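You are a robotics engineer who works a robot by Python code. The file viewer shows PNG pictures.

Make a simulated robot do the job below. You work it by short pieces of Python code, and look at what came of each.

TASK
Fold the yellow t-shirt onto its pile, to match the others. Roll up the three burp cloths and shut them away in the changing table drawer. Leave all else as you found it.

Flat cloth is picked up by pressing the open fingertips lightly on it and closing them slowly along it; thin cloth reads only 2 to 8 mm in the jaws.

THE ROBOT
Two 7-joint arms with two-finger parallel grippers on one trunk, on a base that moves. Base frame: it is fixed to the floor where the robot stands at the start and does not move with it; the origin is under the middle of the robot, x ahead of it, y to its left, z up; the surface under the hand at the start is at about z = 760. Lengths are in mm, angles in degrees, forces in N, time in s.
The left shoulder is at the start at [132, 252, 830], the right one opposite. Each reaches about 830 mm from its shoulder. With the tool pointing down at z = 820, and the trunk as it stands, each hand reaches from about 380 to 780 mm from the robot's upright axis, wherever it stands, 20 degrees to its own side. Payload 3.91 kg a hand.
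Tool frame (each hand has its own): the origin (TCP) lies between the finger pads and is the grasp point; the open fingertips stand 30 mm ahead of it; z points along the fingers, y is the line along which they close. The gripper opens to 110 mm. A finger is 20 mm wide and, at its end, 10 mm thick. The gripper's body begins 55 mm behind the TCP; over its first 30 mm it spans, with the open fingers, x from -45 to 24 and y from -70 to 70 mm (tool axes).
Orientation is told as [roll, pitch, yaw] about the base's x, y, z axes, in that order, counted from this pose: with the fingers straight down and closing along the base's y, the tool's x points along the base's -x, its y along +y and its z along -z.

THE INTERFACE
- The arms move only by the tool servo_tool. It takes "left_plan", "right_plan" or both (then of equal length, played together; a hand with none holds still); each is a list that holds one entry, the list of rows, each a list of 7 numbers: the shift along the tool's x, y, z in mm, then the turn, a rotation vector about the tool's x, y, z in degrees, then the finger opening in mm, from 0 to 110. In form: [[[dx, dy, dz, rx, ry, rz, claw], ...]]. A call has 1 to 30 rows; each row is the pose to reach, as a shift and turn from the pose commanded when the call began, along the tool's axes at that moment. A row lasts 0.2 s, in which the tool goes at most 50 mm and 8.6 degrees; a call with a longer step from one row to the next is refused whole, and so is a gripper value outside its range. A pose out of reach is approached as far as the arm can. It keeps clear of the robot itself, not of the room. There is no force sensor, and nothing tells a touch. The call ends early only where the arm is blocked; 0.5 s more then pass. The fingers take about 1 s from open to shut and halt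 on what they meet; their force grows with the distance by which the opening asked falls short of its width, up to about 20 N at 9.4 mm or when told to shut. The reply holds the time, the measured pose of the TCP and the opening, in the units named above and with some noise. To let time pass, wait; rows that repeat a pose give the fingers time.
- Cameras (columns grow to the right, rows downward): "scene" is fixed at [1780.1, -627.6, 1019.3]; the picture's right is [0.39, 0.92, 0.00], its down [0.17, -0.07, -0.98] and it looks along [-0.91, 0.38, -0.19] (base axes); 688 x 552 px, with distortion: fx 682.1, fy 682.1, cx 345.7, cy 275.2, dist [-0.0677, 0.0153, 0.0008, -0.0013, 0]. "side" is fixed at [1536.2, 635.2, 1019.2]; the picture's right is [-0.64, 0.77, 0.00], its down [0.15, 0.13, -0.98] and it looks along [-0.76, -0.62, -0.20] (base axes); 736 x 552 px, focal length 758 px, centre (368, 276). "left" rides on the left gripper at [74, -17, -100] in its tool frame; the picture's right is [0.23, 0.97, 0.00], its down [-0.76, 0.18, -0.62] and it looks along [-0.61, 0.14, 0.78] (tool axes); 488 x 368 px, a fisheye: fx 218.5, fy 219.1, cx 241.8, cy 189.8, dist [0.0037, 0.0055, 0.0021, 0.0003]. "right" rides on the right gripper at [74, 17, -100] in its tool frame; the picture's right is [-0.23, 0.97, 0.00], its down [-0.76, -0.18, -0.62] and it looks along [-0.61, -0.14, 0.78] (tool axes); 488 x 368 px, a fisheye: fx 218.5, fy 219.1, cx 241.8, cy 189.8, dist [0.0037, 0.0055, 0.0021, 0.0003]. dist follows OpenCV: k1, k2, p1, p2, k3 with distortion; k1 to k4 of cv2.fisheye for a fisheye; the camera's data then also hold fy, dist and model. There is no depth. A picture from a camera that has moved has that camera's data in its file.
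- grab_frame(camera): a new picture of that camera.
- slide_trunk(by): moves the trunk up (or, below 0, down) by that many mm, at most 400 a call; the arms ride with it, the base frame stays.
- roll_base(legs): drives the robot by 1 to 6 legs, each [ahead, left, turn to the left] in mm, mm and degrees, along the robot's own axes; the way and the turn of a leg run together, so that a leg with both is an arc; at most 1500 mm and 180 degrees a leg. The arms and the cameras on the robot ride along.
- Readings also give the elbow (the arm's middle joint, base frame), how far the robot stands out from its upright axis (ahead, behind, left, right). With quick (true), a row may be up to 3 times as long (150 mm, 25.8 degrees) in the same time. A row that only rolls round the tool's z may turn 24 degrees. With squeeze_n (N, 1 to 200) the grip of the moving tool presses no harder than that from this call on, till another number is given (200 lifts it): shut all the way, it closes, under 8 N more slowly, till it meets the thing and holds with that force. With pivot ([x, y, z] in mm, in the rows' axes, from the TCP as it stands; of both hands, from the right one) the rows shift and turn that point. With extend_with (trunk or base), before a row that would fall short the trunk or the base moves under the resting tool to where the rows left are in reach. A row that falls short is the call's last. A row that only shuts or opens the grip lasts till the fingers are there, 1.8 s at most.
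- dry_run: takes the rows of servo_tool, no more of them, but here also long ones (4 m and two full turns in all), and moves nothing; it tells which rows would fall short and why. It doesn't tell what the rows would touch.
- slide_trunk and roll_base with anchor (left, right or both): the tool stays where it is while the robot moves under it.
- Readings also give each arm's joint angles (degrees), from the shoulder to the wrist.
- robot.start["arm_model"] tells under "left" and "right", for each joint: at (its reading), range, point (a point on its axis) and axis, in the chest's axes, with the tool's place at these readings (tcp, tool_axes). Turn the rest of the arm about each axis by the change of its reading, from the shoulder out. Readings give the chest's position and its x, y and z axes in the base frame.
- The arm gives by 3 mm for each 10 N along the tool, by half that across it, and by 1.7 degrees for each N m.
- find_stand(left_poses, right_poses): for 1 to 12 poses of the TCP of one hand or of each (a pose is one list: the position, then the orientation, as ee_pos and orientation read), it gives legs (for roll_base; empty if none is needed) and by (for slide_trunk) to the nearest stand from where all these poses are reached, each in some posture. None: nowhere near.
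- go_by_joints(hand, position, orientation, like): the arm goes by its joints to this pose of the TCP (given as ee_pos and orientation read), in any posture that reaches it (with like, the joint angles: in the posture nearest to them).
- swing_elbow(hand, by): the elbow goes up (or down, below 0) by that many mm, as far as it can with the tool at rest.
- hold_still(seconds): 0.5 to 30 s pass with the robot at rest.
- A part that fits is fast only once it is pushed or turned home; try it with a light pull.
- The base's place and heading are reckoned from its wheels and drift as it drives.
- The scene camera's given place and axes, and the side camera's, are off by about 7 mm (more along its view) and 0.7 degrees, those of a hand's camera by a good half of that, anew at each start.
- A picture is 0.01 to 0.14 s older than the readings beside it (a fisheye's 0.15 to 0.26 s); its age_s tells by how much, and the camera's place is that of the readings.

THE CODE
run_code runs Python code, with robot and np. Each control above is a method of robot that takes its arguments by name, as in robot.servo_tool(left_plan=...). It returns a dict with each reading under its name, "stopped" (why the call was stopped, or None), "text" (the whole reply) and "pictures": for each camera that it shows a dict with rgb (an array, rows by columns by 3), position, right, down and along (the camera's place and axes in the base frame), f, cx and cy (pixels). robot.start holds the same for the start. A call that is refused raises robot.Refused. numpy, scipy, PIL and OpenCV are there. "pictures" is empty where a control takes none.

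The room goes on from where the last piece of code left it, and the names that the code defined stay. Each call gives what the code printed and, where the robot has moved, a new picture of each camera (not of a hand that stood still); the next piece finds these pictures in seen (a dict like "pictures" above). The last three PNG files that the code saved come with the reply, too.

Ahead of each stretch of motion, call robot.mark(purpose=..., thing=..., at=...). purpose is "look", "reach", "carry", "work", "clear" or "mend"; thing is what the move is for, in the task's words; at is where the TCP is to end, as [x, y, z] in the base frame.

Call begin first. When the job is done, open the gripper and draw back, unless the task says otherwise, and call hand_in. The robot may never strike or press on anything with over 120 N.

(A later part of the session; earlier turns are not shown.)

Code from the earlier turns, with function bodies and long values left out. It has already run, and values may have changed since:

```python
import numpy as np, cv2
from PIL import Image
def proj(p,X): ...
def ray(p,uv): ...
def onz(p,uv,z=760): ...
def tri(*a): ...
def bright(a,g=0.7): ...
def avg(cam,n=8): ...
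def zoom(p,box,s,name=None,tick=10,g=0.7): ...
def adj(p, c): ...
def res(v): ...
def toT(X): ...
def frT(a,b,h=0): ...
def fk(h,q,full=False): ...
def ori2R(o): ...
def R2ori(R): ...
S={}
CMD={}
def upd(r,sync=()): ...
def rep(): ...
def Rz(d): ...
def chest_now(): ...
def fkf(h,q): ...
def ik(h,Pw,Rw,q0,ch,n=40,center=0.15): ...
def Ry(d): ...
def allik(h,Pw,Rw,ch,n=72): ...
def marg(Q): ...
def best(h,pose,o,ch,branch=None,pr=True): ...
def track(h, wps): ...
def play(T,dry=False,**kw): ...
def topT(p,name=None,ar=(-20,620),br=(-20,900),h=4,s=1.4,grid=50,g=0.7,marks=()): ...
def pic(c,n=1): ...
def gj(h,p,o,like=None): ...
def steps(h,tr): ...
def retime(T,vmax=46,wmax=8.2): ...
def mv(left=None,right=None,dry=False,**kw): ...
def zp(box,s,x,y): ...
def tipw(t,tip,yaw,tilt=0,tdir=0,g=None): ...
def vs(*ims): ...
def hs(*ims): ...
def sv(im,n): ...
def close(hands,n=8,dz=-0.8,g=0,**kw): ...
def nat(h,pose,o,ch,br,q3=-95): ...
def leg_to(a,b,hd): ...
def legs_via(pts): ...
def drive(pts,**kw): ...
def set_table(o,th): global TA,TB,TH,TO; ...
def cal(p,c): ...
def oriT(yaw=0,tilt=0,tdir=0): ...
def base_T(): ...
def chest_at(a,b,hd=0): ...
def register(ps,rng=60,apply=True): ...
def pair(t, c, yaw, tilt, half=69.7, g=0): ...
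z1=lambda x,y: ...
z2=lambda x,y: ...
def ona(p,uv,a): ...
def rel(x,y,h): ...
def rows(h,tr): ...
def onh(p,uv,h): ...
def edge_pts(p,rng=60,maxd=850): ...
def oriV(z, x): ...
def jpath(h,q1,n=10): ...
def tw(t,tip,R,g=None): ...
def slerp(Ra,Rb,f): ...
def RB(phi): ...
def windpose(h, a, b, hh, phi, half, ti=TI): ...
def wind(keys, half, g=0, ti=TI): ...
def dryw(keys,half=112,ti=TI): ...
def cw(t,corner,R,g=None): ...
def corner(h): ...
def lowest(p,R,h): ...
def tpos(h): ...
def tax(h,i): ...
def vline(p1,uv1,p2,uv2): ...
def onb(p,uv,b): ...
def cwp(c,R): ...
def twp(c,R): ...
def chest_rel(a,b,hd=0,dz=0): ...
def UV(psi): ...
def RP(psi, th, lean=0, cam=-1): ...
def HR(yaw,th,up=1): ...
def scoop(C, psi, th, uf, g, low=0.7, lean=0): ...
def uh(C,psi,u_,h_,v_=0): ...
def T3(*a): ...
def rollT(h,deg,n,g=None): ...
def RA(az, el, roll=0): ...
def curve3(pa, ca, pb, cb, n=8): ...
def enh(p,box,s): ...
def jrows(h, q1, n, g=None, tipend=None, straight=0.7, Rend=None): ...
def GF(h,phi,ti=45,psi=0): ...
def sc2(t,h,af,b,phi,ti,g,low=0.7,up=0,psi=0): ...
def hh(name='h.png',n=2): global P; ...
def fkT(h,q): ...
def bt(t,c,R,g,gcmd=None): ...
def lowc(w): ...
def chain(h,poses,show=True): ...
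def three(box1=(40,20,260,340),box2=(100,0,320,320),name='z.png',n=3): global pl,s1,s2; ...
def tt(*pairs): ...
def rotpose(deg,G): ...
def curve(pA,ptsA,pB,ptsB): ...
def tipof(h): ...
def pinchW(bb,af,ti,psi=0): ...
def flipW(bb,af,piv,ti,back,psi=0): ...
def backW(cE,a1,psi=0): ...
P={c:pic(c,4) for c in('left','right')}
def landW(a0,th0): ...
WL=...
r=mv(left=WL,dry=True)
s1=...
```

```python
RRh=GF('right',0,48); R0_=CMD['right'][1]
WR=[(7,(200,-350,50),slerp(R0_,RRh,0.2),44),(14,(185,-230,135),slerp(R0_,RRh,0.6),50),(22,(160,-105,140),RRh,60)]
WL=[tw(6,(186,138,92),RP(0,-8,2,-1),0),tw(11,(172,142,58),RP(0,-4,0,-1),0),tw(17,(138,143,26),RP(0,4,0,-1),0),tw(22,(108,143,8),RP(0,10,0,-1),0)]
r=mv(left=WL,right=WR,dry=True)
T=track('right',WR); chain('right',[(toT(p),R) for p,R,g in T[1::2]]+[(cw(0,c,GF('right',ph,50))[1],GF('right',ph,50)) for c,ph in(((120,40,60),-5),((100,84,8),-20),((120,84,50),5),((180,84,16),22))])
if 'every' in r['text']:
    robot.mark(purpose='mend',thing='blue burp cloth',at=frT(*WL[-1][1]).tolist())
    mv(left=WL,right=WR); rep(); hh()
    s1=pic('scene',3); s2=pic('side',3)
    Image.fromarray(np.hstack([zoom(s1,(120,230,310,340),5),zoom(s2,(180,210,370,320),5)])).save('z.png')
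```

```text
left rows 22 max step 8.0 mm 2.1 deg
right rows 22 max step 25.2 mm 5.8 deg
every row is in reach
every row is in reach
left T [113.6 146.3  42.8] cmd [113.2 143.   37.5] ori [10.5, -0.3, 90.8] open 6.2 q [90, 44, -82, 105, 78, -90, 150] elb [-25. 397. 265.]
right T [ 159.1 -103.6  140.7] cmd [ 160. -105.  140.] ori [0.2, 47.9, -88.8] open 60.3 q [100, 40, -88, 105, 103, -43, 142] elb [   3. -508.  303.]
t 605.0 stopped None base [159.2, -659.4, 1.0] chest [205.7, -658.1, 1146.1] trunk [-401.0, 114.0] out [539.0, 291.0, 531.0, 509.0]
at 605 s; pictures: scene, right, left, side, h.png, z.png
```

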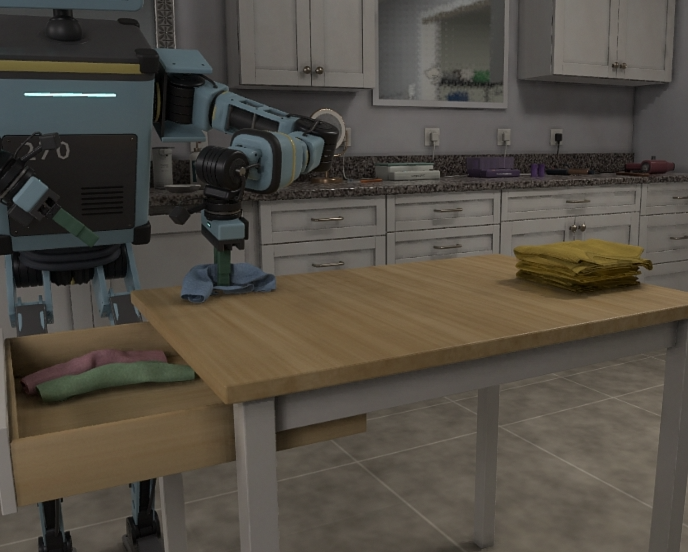

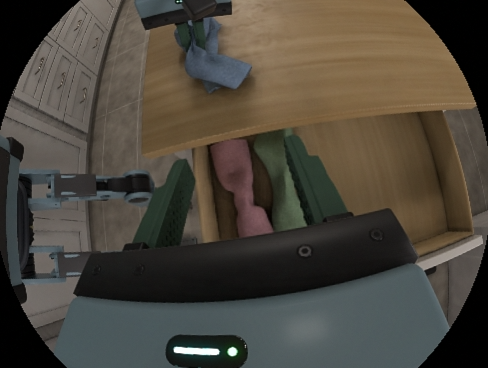

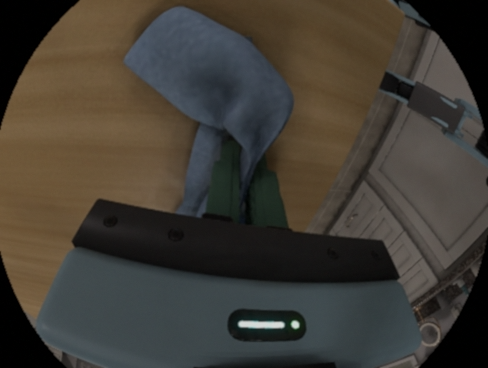

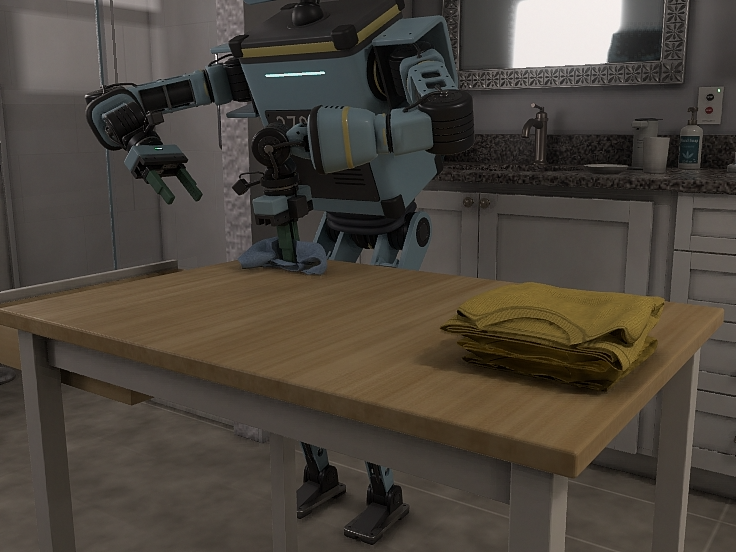

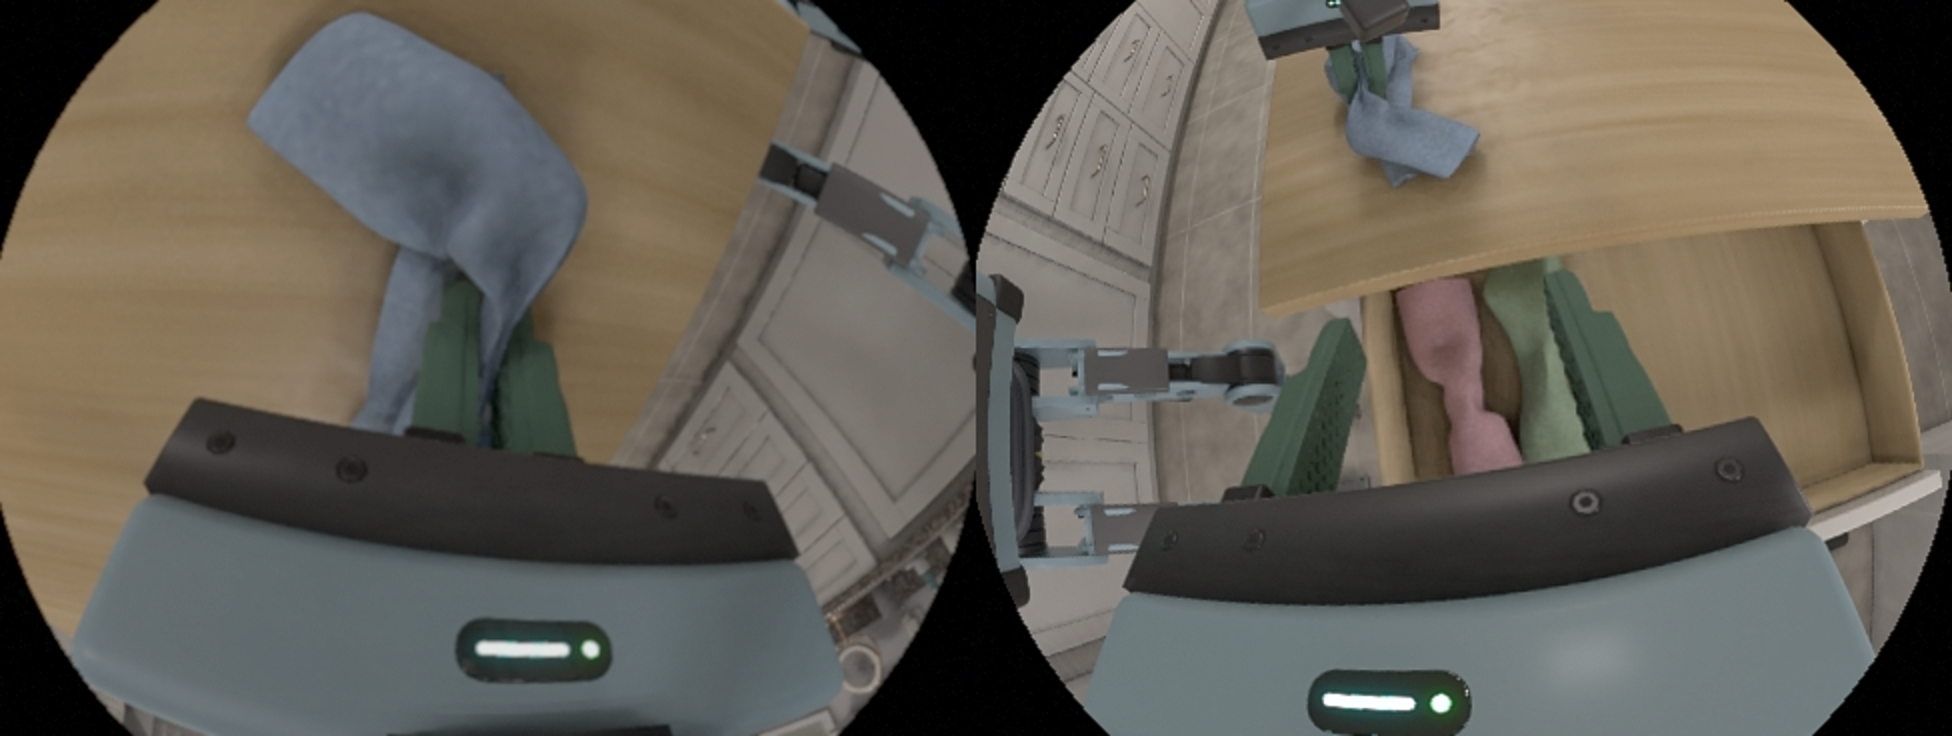

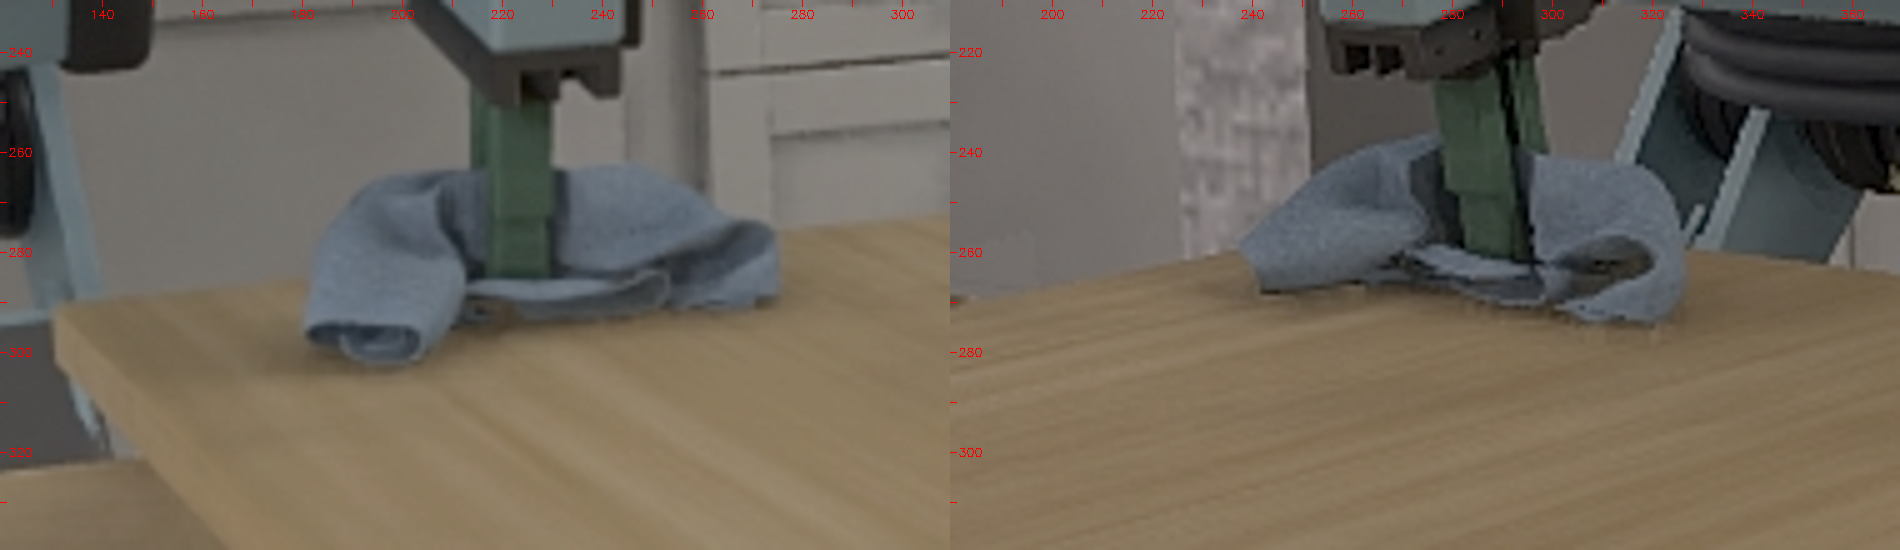

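```python
CMD['left'][0]=np.array(S['left_ee_pos'])-[0,0,0.8]
t0=tipof('left')
WL=[tw(2,tuple(t0+[0,0,1]),RP(0,9,0,-1),36),tw(6,tuple(t0+[2,4,48]),RP(0,5,-3,-1),46),tw(12,(135,232,88),GF('left',0,22,-15),60)]
WR=[(12,(178,-22,112),GF('right',0,40,25),66)]
r=mv(left=WL,right=WR,dry=True)
if 'every' in r['text']:
    robot.mark(purpose='mend',thing='blue burp cloth',at=frT(*WL[-1][1]).tolist())
    mv(left=WL,right=WR); rep(); hh(n=3)
    s1=pic('scene',3); s2=pic('side',3)
    Image.fromarray(np.hstack([zoom(s1,(170,245,290,315),8),zoom(s2,(225,220,345,290),8)])).save('z.png')
    Image.fromarray(np.hstack([topT(P[c],ar=(40,240),br=(20,280),s=3.6,h=12,grid=25) for c in('left','right')])).save('t.png')
```

```text
left rows 12 max step 21.7 mm 5.0 deg
right rows 12 max step 9.7 mm 2.6 deg
every row is in reach
left T [140.4 241.9 116.1] cmd [137.9 242.9 115.8] ori [0.6, 21.8, 76.1] open 59.6 q [90, 64, -70, 103, 98, -81, 111] elb [-99. 474. 310.]
right T [177.1 -20.4 112.5] cmd [178. -22. 112.] ori [0.2, 39.8, -63.9] open 65.8 q [102, 17, -88, 78, 112, -63, 116] elb [  56. -387.  294.]
t 608.0 stopped None base [159.1, -659.5, 1.0] chest [205.5, -658.3, 1146.1] trunk [-401.0, 114.0] out [611.0, 291.0, 611.0, 387.0]
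at 608 s; pictures: scene, right, left, side, h.png, z.png, t.png
```

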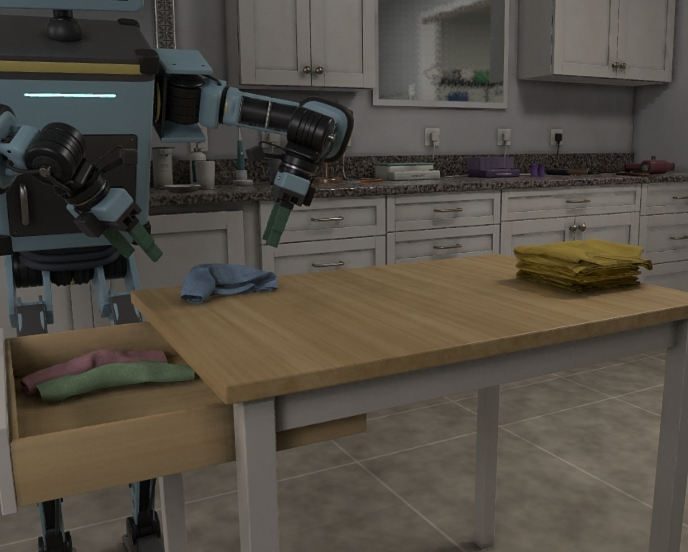

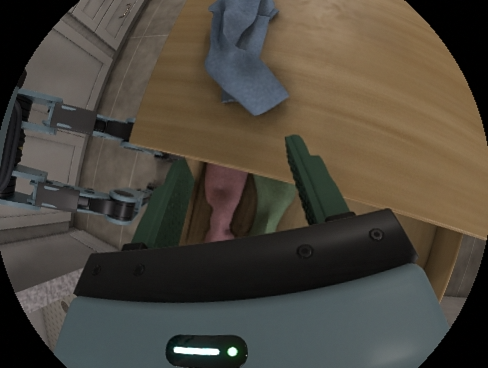

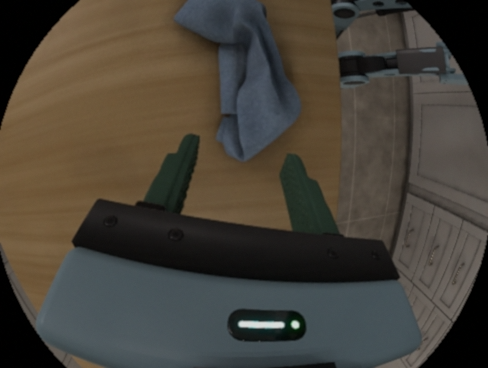

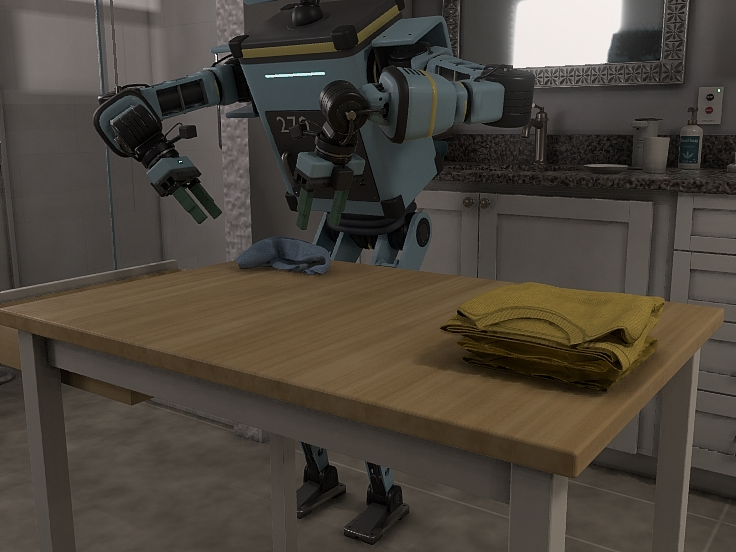

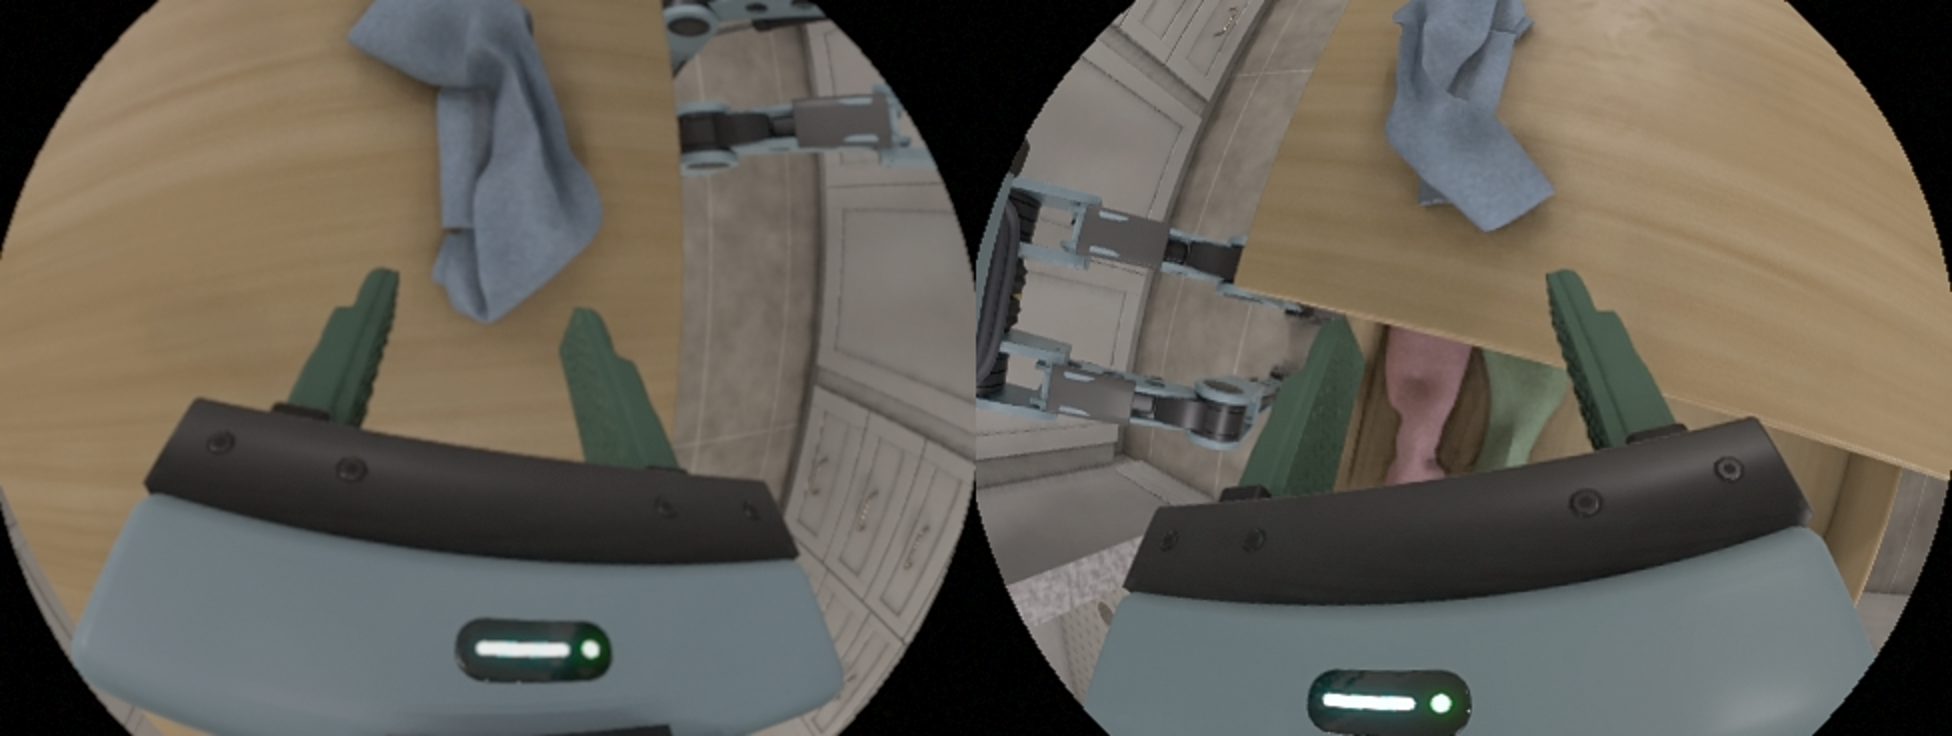

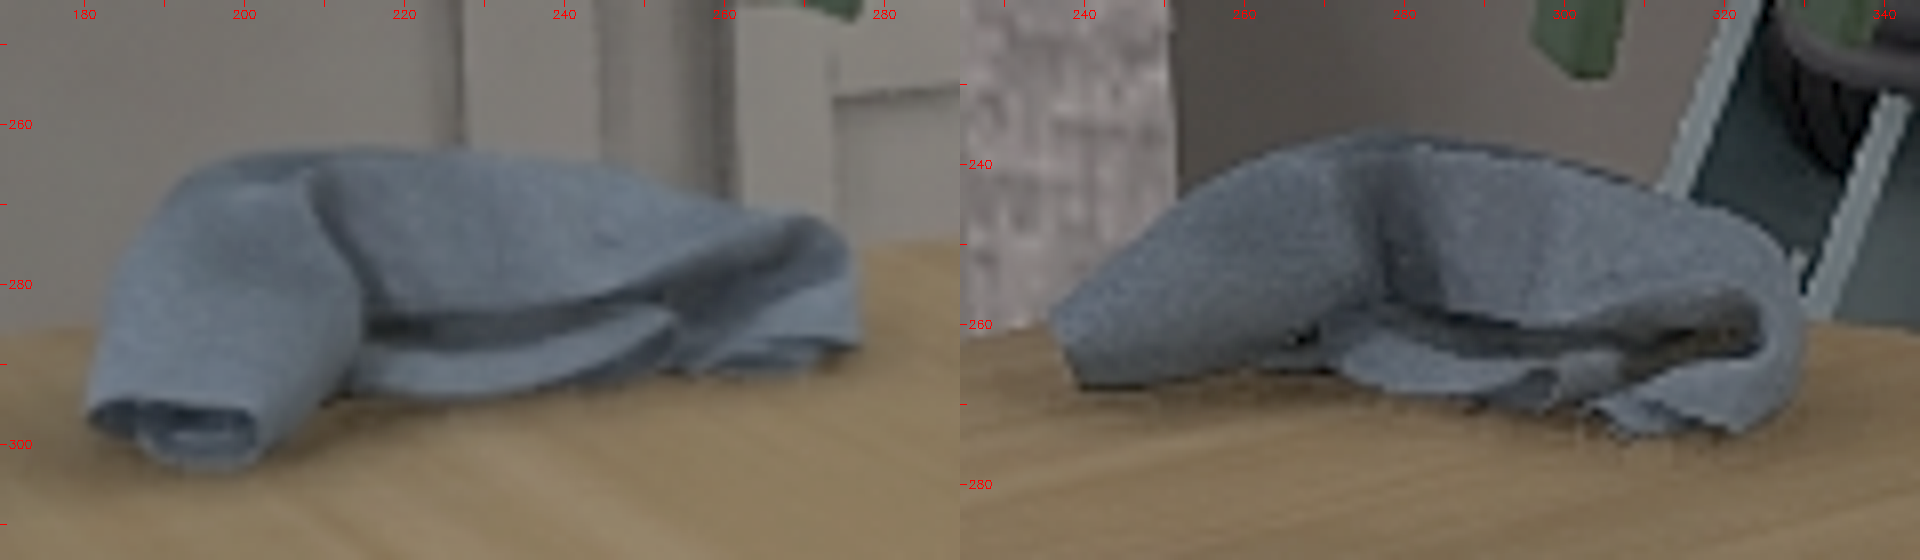

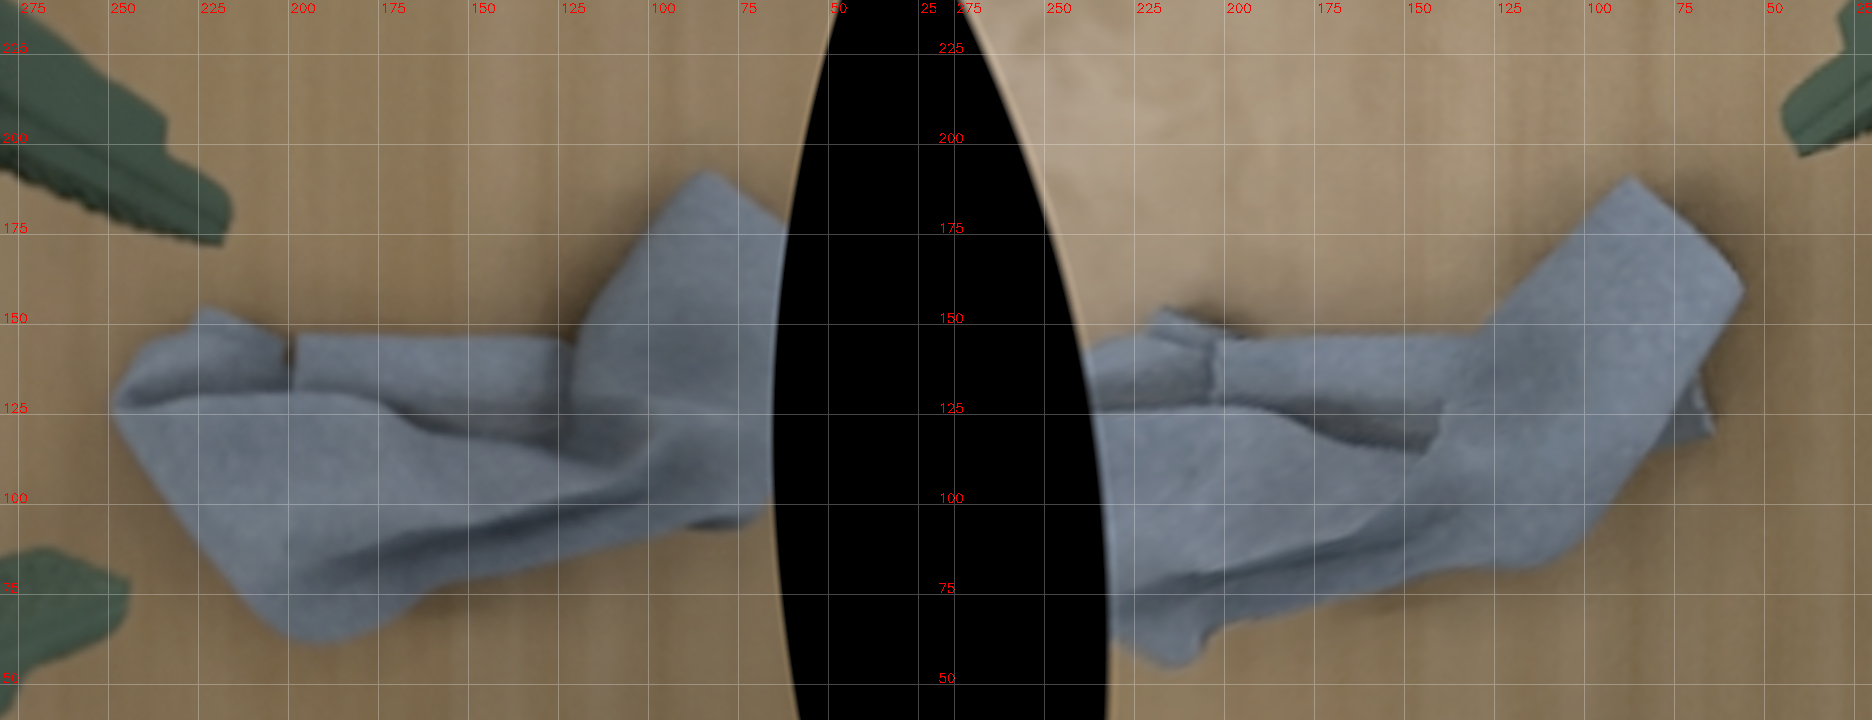

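```python
RG1=GF('right',0,14,52); RHang=GF('right',0,-55,52)
WR=[tw(7,(163,72,52),GF('right',0,20,48),62),tw(12,(159,84,14),RG1,60),tw(14,(158.5,84.5,3),RG1,58)]
WL=[(10,(150,300,130),GF('left',0,35,-10),50)]
WH=[tw(4,(162,78,50),GF('right',0,4,52),0),tw(11,(175,70,170),GF('right',0,-25,52),0),tw(18,(185,70,310),RHang,0)]
r=mv(left=WL,right=WR+[(w[0]+14,)+w[1:] for w in WH],dry=True)
ch=chest_now(); print([nat('right',WH[-1][1],RHang,ch,'-',q3) for q3 in(-60,-90,-110)])
```

```text
left rows 32 max step 7.8 mm 1.7 deg
right rows 32 max step 22.9 mm 5.1 deg
right hand would fall short: row 22, 23, 24, 25, 26, 27, 28, 29, 30 (row 22: the arm would meet the robot's body; short by 9.0 mm and 2.0 degrees; no clear posture reaches the last pose from here; it does with the base 0.0 mm ahead and 100.0 to the left and the trunk moved by -150.0; it does with the tool turned by [22.0, 10.0, 17.0] degrees about the base axes; with extend_with the robot looks for a place from which the rows are in reach)
[([101, -36, -60, 60, -8, -130, 85], -14), ([128, -30, -90, 60, 52, -120, 113], -6), ([146, -32, -110, 60, 84, -104, 120], -9)]
at 608 s; pictures: scene, side
```

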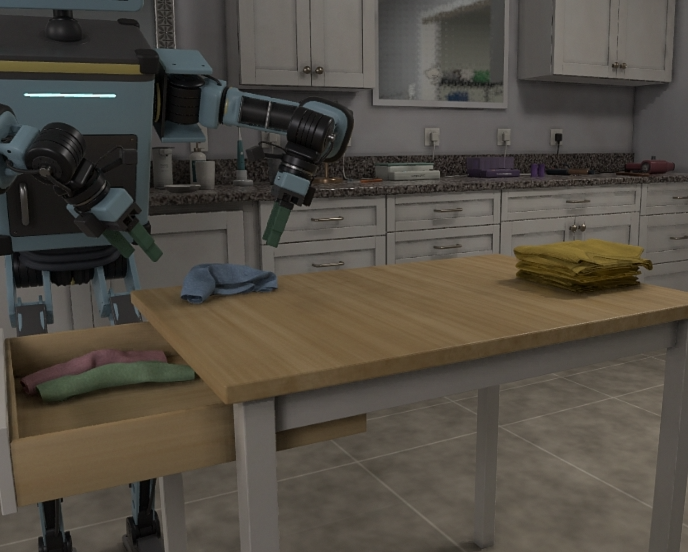

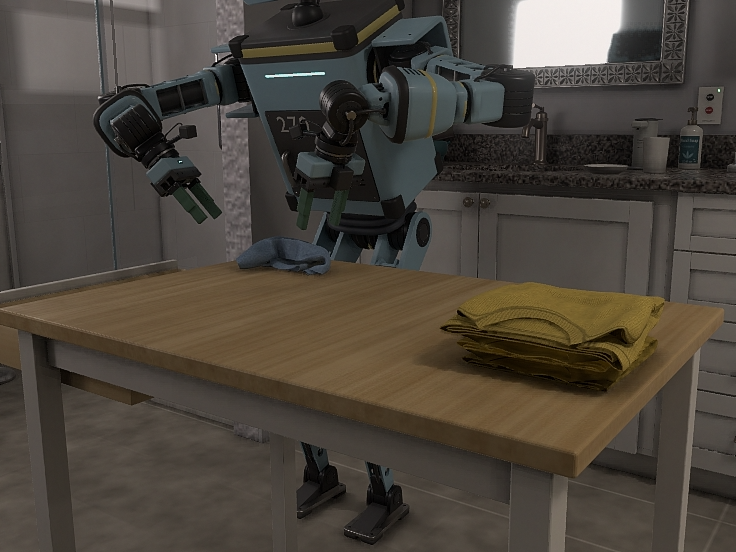

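```python
import types
names=[k for k,v in globals().items() if isinstance(v,types.FunctionType)]
rep()
hh()
```

```text
proj (p, X)
ray (p, uv)
onz (p, uv, z=760)
tri (*a)
bright (a, g=0.7)
avg (cam, n=8)
zoom (p, box, s, name=None, tick=10, g=0.7)
least_squares (fun, x0, jac='2-point', bounds=(-inf, inf), method='trf', ftol=1e-08, xtol=1e-08, gtol=1e-08, x_scale=None, loss='linear', f_scale=1.0, diff_step=None, tr_solver=None, tr_options=None, jac_sparsity=None, max_nfev=None, verbose=0, args=(), kwargs=None, callback=None, workers=None)
adj (p, c)
res (v)
cal (p, c)
toT (X)
frT (a, b, h=0)
fk (h, q, full=False)
ori2R (o)
R2ori (R)
upd (r, sync=())
rep ()
Rz (d)
chest_at (a, b, hd=0)
chest_now ()
oriT (yaw=0, tilt=0, tdir=0)
fkf (h, q)
ik (h, Pw, Rw, q0, ch, n=40, center=0.15)
chain (h, poses, show=True)
Ry (d)
allik (h, Pw, Rw, ch, n=72)
marg (Q)
best (h, pose, o, ch, branch=None, pr=True)
track (h, wps)
rows (h, tr)
play (T, dry=False, **kw)
base_T ()
leg_to (a, b, hd)
topT (p, name=None, ar=(-20, 620), br=(-20, 900), h=4, s=1.4, grid=50, g=0.7, marks=())
pic (c, n=1)
gj (h, p, o, like=None)
steps (h, tr)
retime (T, vmax=46, wmax=8.2)
zp (box, s, x, y)
tipw (t, tip, yaw, tilt=0, tdir=0, g=None)
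vs (*ims)
hs (*ims)
sv (im, n)
close (hands, n=8, dz=-0.8, g=0, **kw)
nat (h, pose, o, ch, br, q3=-95)
legs_via (pts)
drive (pts, **kw)
set_table (o, th)
map_coordinates (input, coordinates, output=None, order=3, mode='constant', cval=0.0, prefilter=True)
gaussian_filter1d (input, sigma, axis=-1, order=0, output=None, mode='reflect', cval=0.0, truncate=4.0, *, radius=None)
edge_pts (p, rng=60, maxd=850)
register (ps, rng=60, apply=True)
pair (t, c, yaw, tilt, half=69.7, g=0)
z1 (x, y)
z2 (x, y)
ona (p, uv, a)
rel (x, y, h)
onh (p, uv, h)
oriV (z, x)
jpath (h, q1, n=10)
tw (t, tip, R, g=None)
slerp (Ra, Rb, f)
RB (phi)
windpose (h, a, b, hh, phi, half, ti=58)
wind (keys, half, g=0, ti=58)
hh (name='h.png', n=2)
dryw (keys, half=112, ti=58)
cw (t, corner, R, g=None)
corner (h)
lowest (p, R, h)
tpos (h)
tax (h, i)
vline (p1, uv1, p2, uv2)
onb (p, uv, b)
cwp (c, R)
twp (c, R)
chest_rel (a, b, hd=0, dz=0)
HR (yaw, th, up=1)
UV (psi)
RP (psi, th, lean=0, cam=-1)
scoop (C, psi, th, uf, g, low=0.7, lean=0)
uh (C, psi, u_, h_, v_=0)
T3 (*a)
rollT (h, deg, n, g=None)
RA (az, el, roll=0)
curve3 (pa, ca, pb, cb, n=8)
enh (p, box, s)
jrows (h, q1, n, g=None, tipend=None, straight=0.7, Rend=None)
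GF (h, phi, ti=45, psi=0)
sc2 (t, h, af, b, phi, ti, g, low=0.7, up=0, psi=0)
fkT (h, q)
bt (t, c, R, g, gcmd=None)
lowc (w)
three (box1=(40, 20, 260, 340), box2=(100, 0, 320, 320), name='z.png', n=3)
tt (*pairs)
rotpose (deg, G)
curve (pA, ptsA, pB, ptsB)
tipof (h)
pinchW (bb, af, ti, psi=0)
flipW (bb, af, piv, ti, back, psi=0)
backW (cE, a1, psi=0)
landW (a0, th0)
left T [140.4 241.9 116.1] cmd [137.9 242.9 115.8] ori [0.6, 21.8, 76.1] open 59.6 q [90, 64, -70, 103, 98, -81, 111] elb [-99. 474. 310.]
right T [177.1 -20.4 112.5] cmd [178. -22. 112.] ori [0.2, 39.8, -63.9] open 65.8 q [102, 17, -88, 78, 112, -63, 116] elb [  56. -387.  294.]
t 608.0 stopped None base [159.1, -659.5, 1.0] chest [205.5, -658.3, 1146.1] trunk [-401.0, 114.0] out [611.0, 291.0, 611.0, 387.0]
at 608 s; pictures: h.png
```

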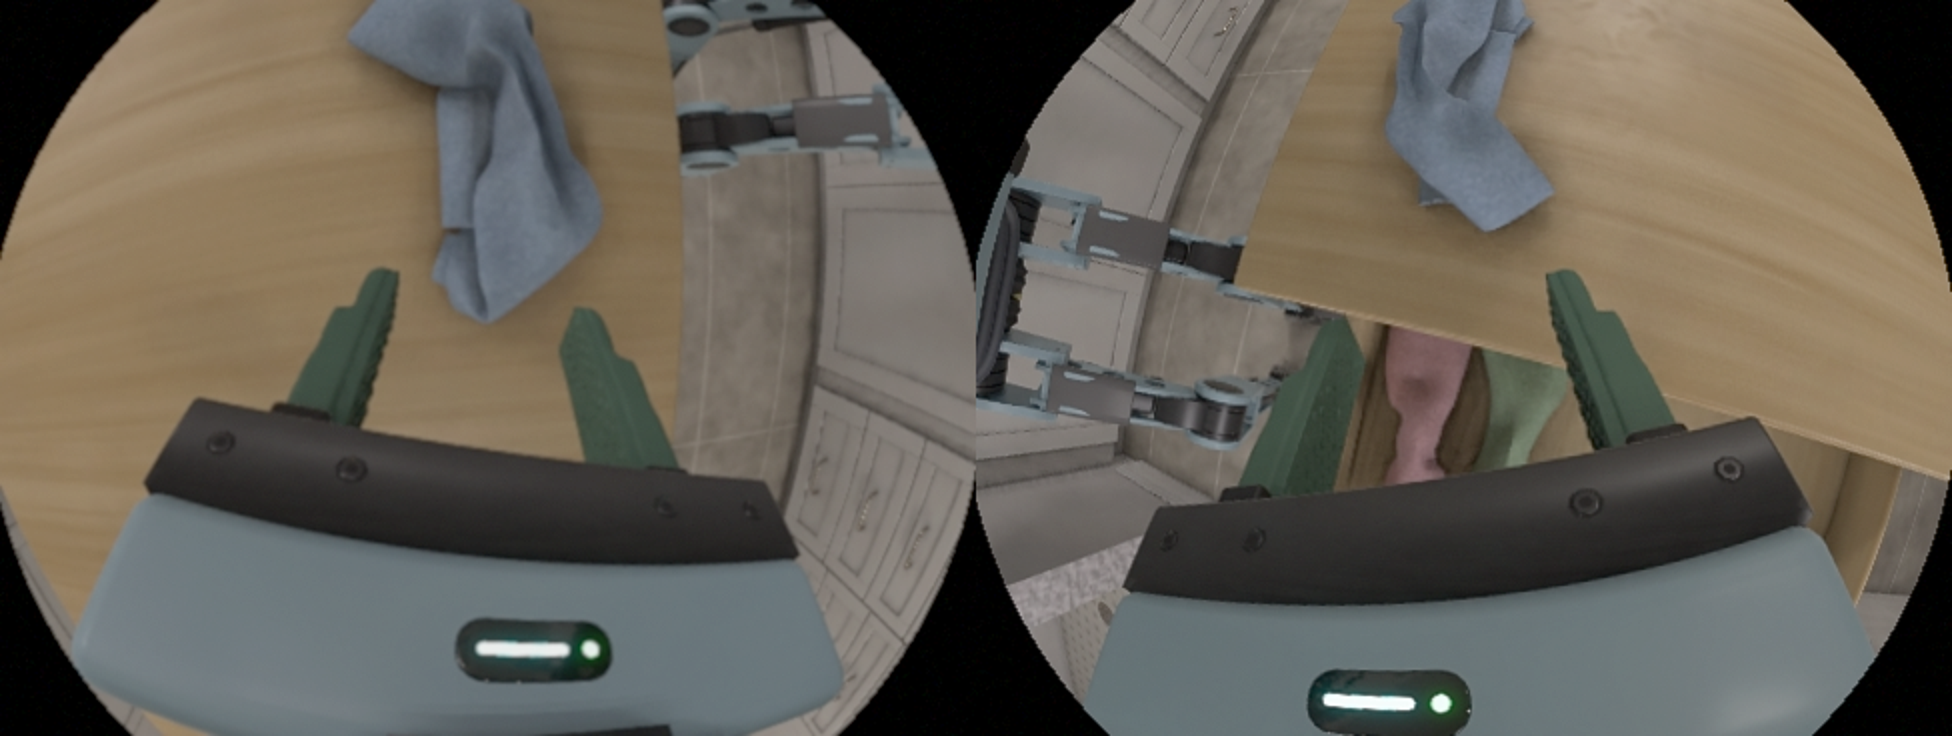

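```python
pl=pic('left',6); pr=pic('right',6); s1=pic('scene',6); s2=pic('side',6)
a=topT(pl,ar=(0,260),br=(0,300),h=12,s=3); b=topT(pr,ar=(0,260),br=(0,300),h=12,s=3)
Image.fromarray(np.hstack([a,b])).save('z.png')
Image.fromarray(np.hstack([bright(s1['rgb']),bright(s2['rgb'])])).save('y.png')
```

```text
at 608 s; pictures: z.png, y.png
```

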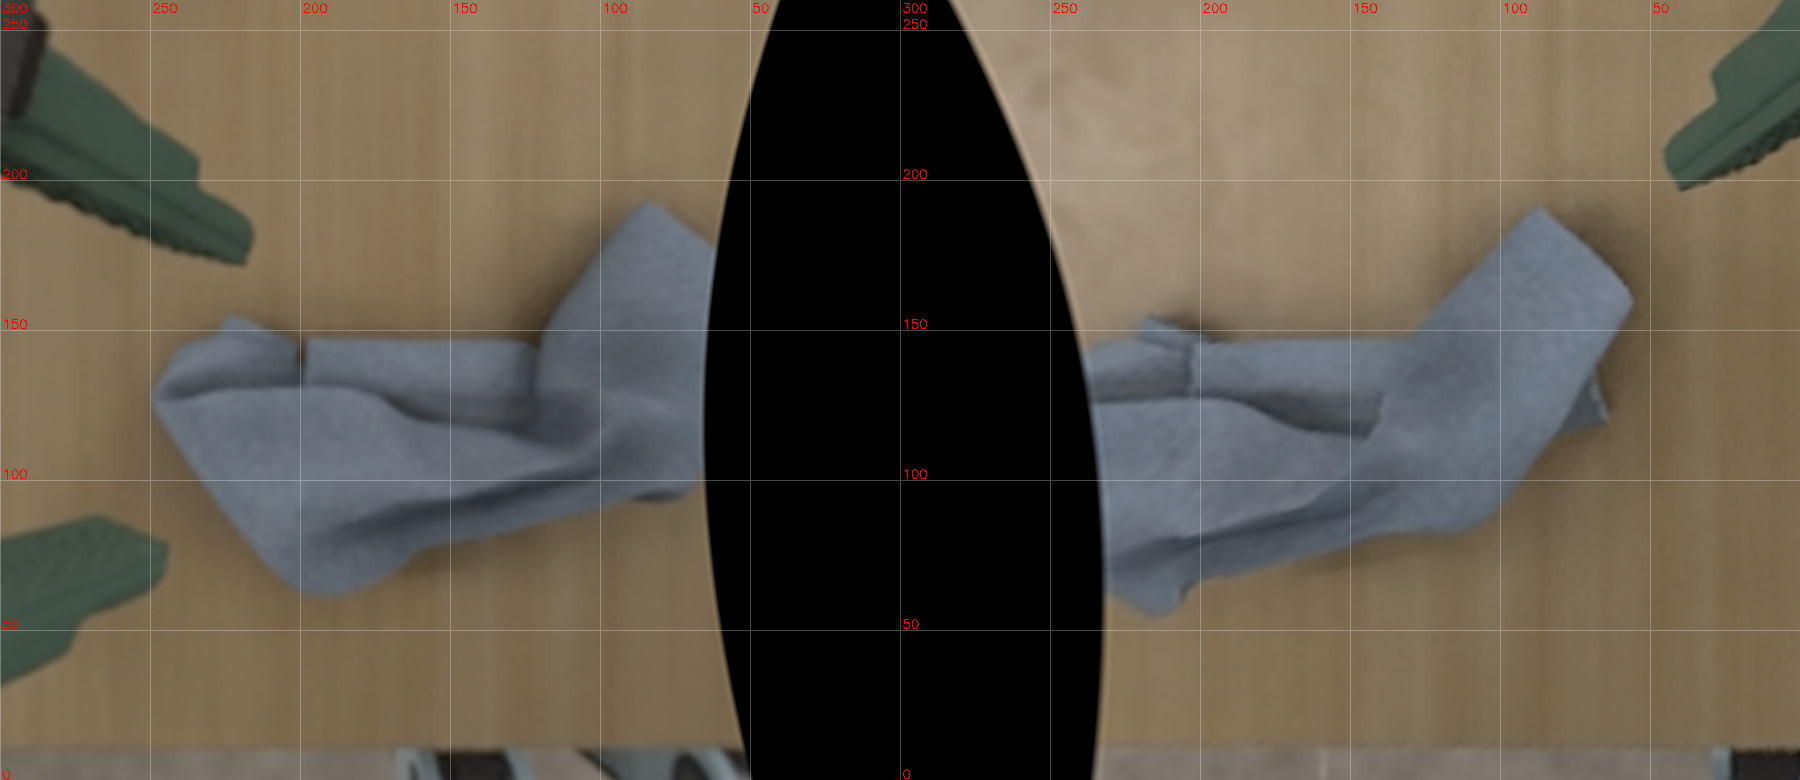

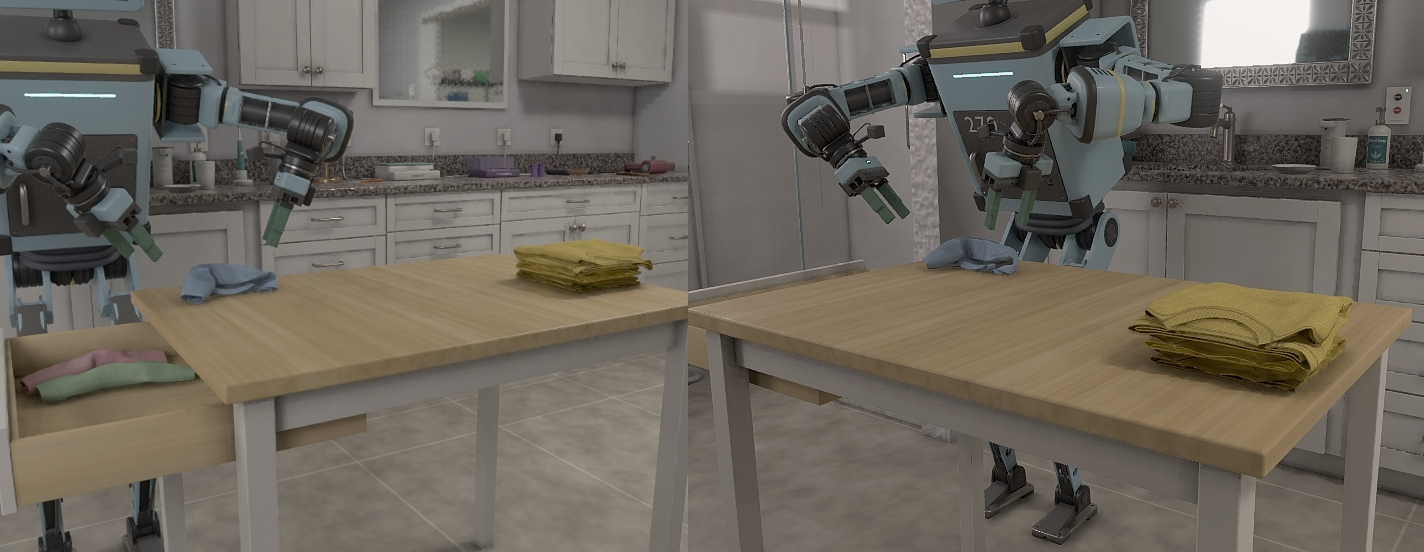

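```python
a=zoom(s1,(165,245,295,320),7); b=zoom(s2,(220,220,350,295),7)
c=zoom(pl,(160,0,320,170),5); d=zoom(pr,(180,0,340,170),5)
Image.fromarray(np.hstack([a,b])).save('z.png'); Image.fromarray(np.hstack([c,d])).save('y.png')
```

```text
at 608 s; pictures: z.png, y.png
```

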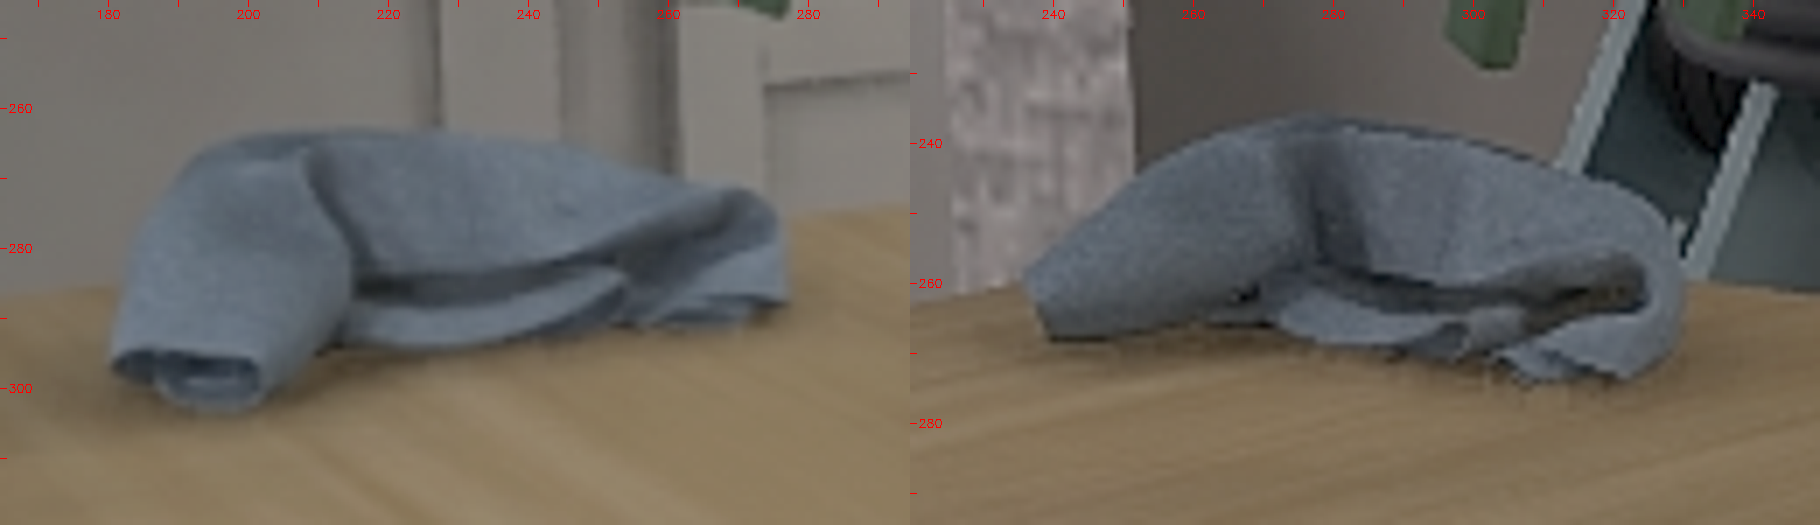

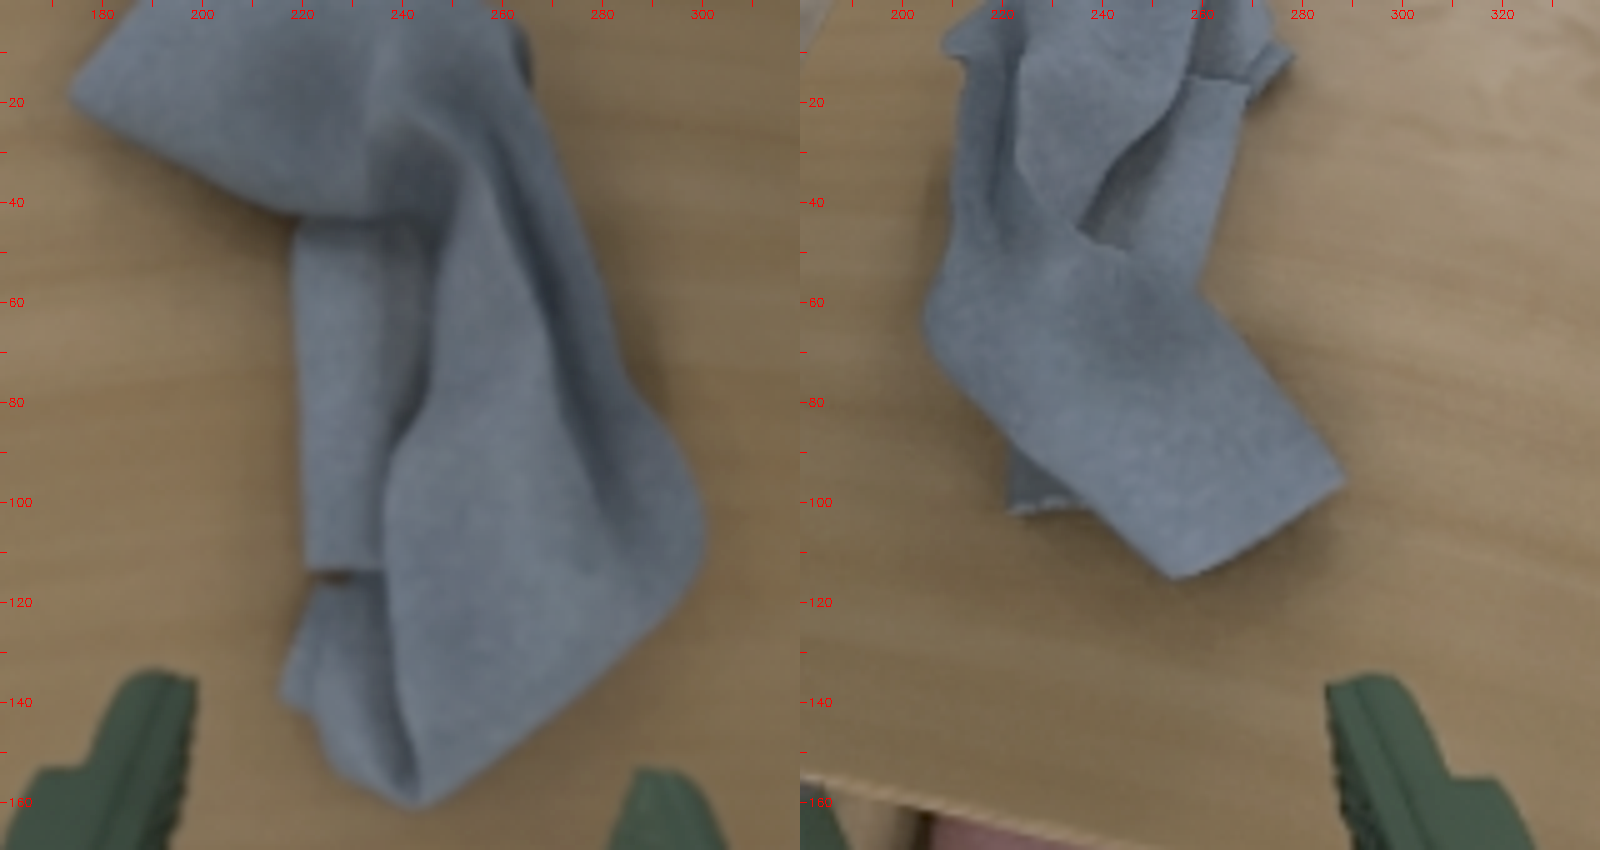

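```python
def tp(tip,R): return (tuple(toT(frT(*tip)-30*R[:,2])),R)
for ti0,ps in((40,35),(35,42),(28,48)):
    RG=GF('right',0,ti0,ps)
    for hang,th,ph in(((200,-45,330),-20,25),((220,-20,330),-10,25),((240,20,320),-5,20)):
        print(ti0,ps,hang,th,ph)
        r=chain('right',[tp((172,66,45),RG),tp((159,84,5),RG),tp((170,70,120),GF('right',0,ti0-15,ps-5)),tp(((170+hang[0])/2,(70+hang[1])/2,230),GF('right',0,(ti0-15+th)/2,(ps+ph)/2)),tp(hang,GF('right',0,th,ph))],show=False)
        print('   ',r['text'][:300])
```

```text
40 35 (200, -45, 330) -20 25
    every row is in reach
40 35 (220, -20, 330) -10 25
    every row is in reach
40 35 (240, 20, 320) -5 20
    right hand would fall short: row 5 (row 5: the arm would meet the robot's body; short by 40.0 mm and 7.0 degrees; no clear posture reaches the last pose from here; it does with the base 100.0 mm ahead and 0.0 to the left; it does with the tool turned by [14.0, -6.0, 1.0] degrees about the base axes;
35 42 (200, -45, 330) -20 25
    every row is in reach
35 42 (220, -20, 330) -10 25
    every row is in reach
35 42 (240, 20, 320) -5 20
    right hand would fall short: row 5 (row 5: the arm would meet the robot's body; short by 44.0 mm and 8.0 degrees; no clear posture reaches the last pose from here; it does with the base 100.0 mm ahead and 0.0 to the left; it does with the tool turned by [14.0, -6.0, 1.0] degrees about the base axes;
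28 48 (200, -45, 330) -20 25
    every row is in reach
28 48 (220, -20, 330) -10 25
    every row is in reach
28 48 (240, 20, 320) -5 20
    right hand would fall short: row 5 (row 5: the arm would meet the robot's body; short by 49.0 mm and 8.0 degrees; no clear posture reaches the last pose from here; it does with the base 100.0 mm ahead and 0.0 to the left; it does with the tool turned by [14.0, -6.0, 1.0] degrees about the base axes;
at 608 s; pictures: scene, side
```

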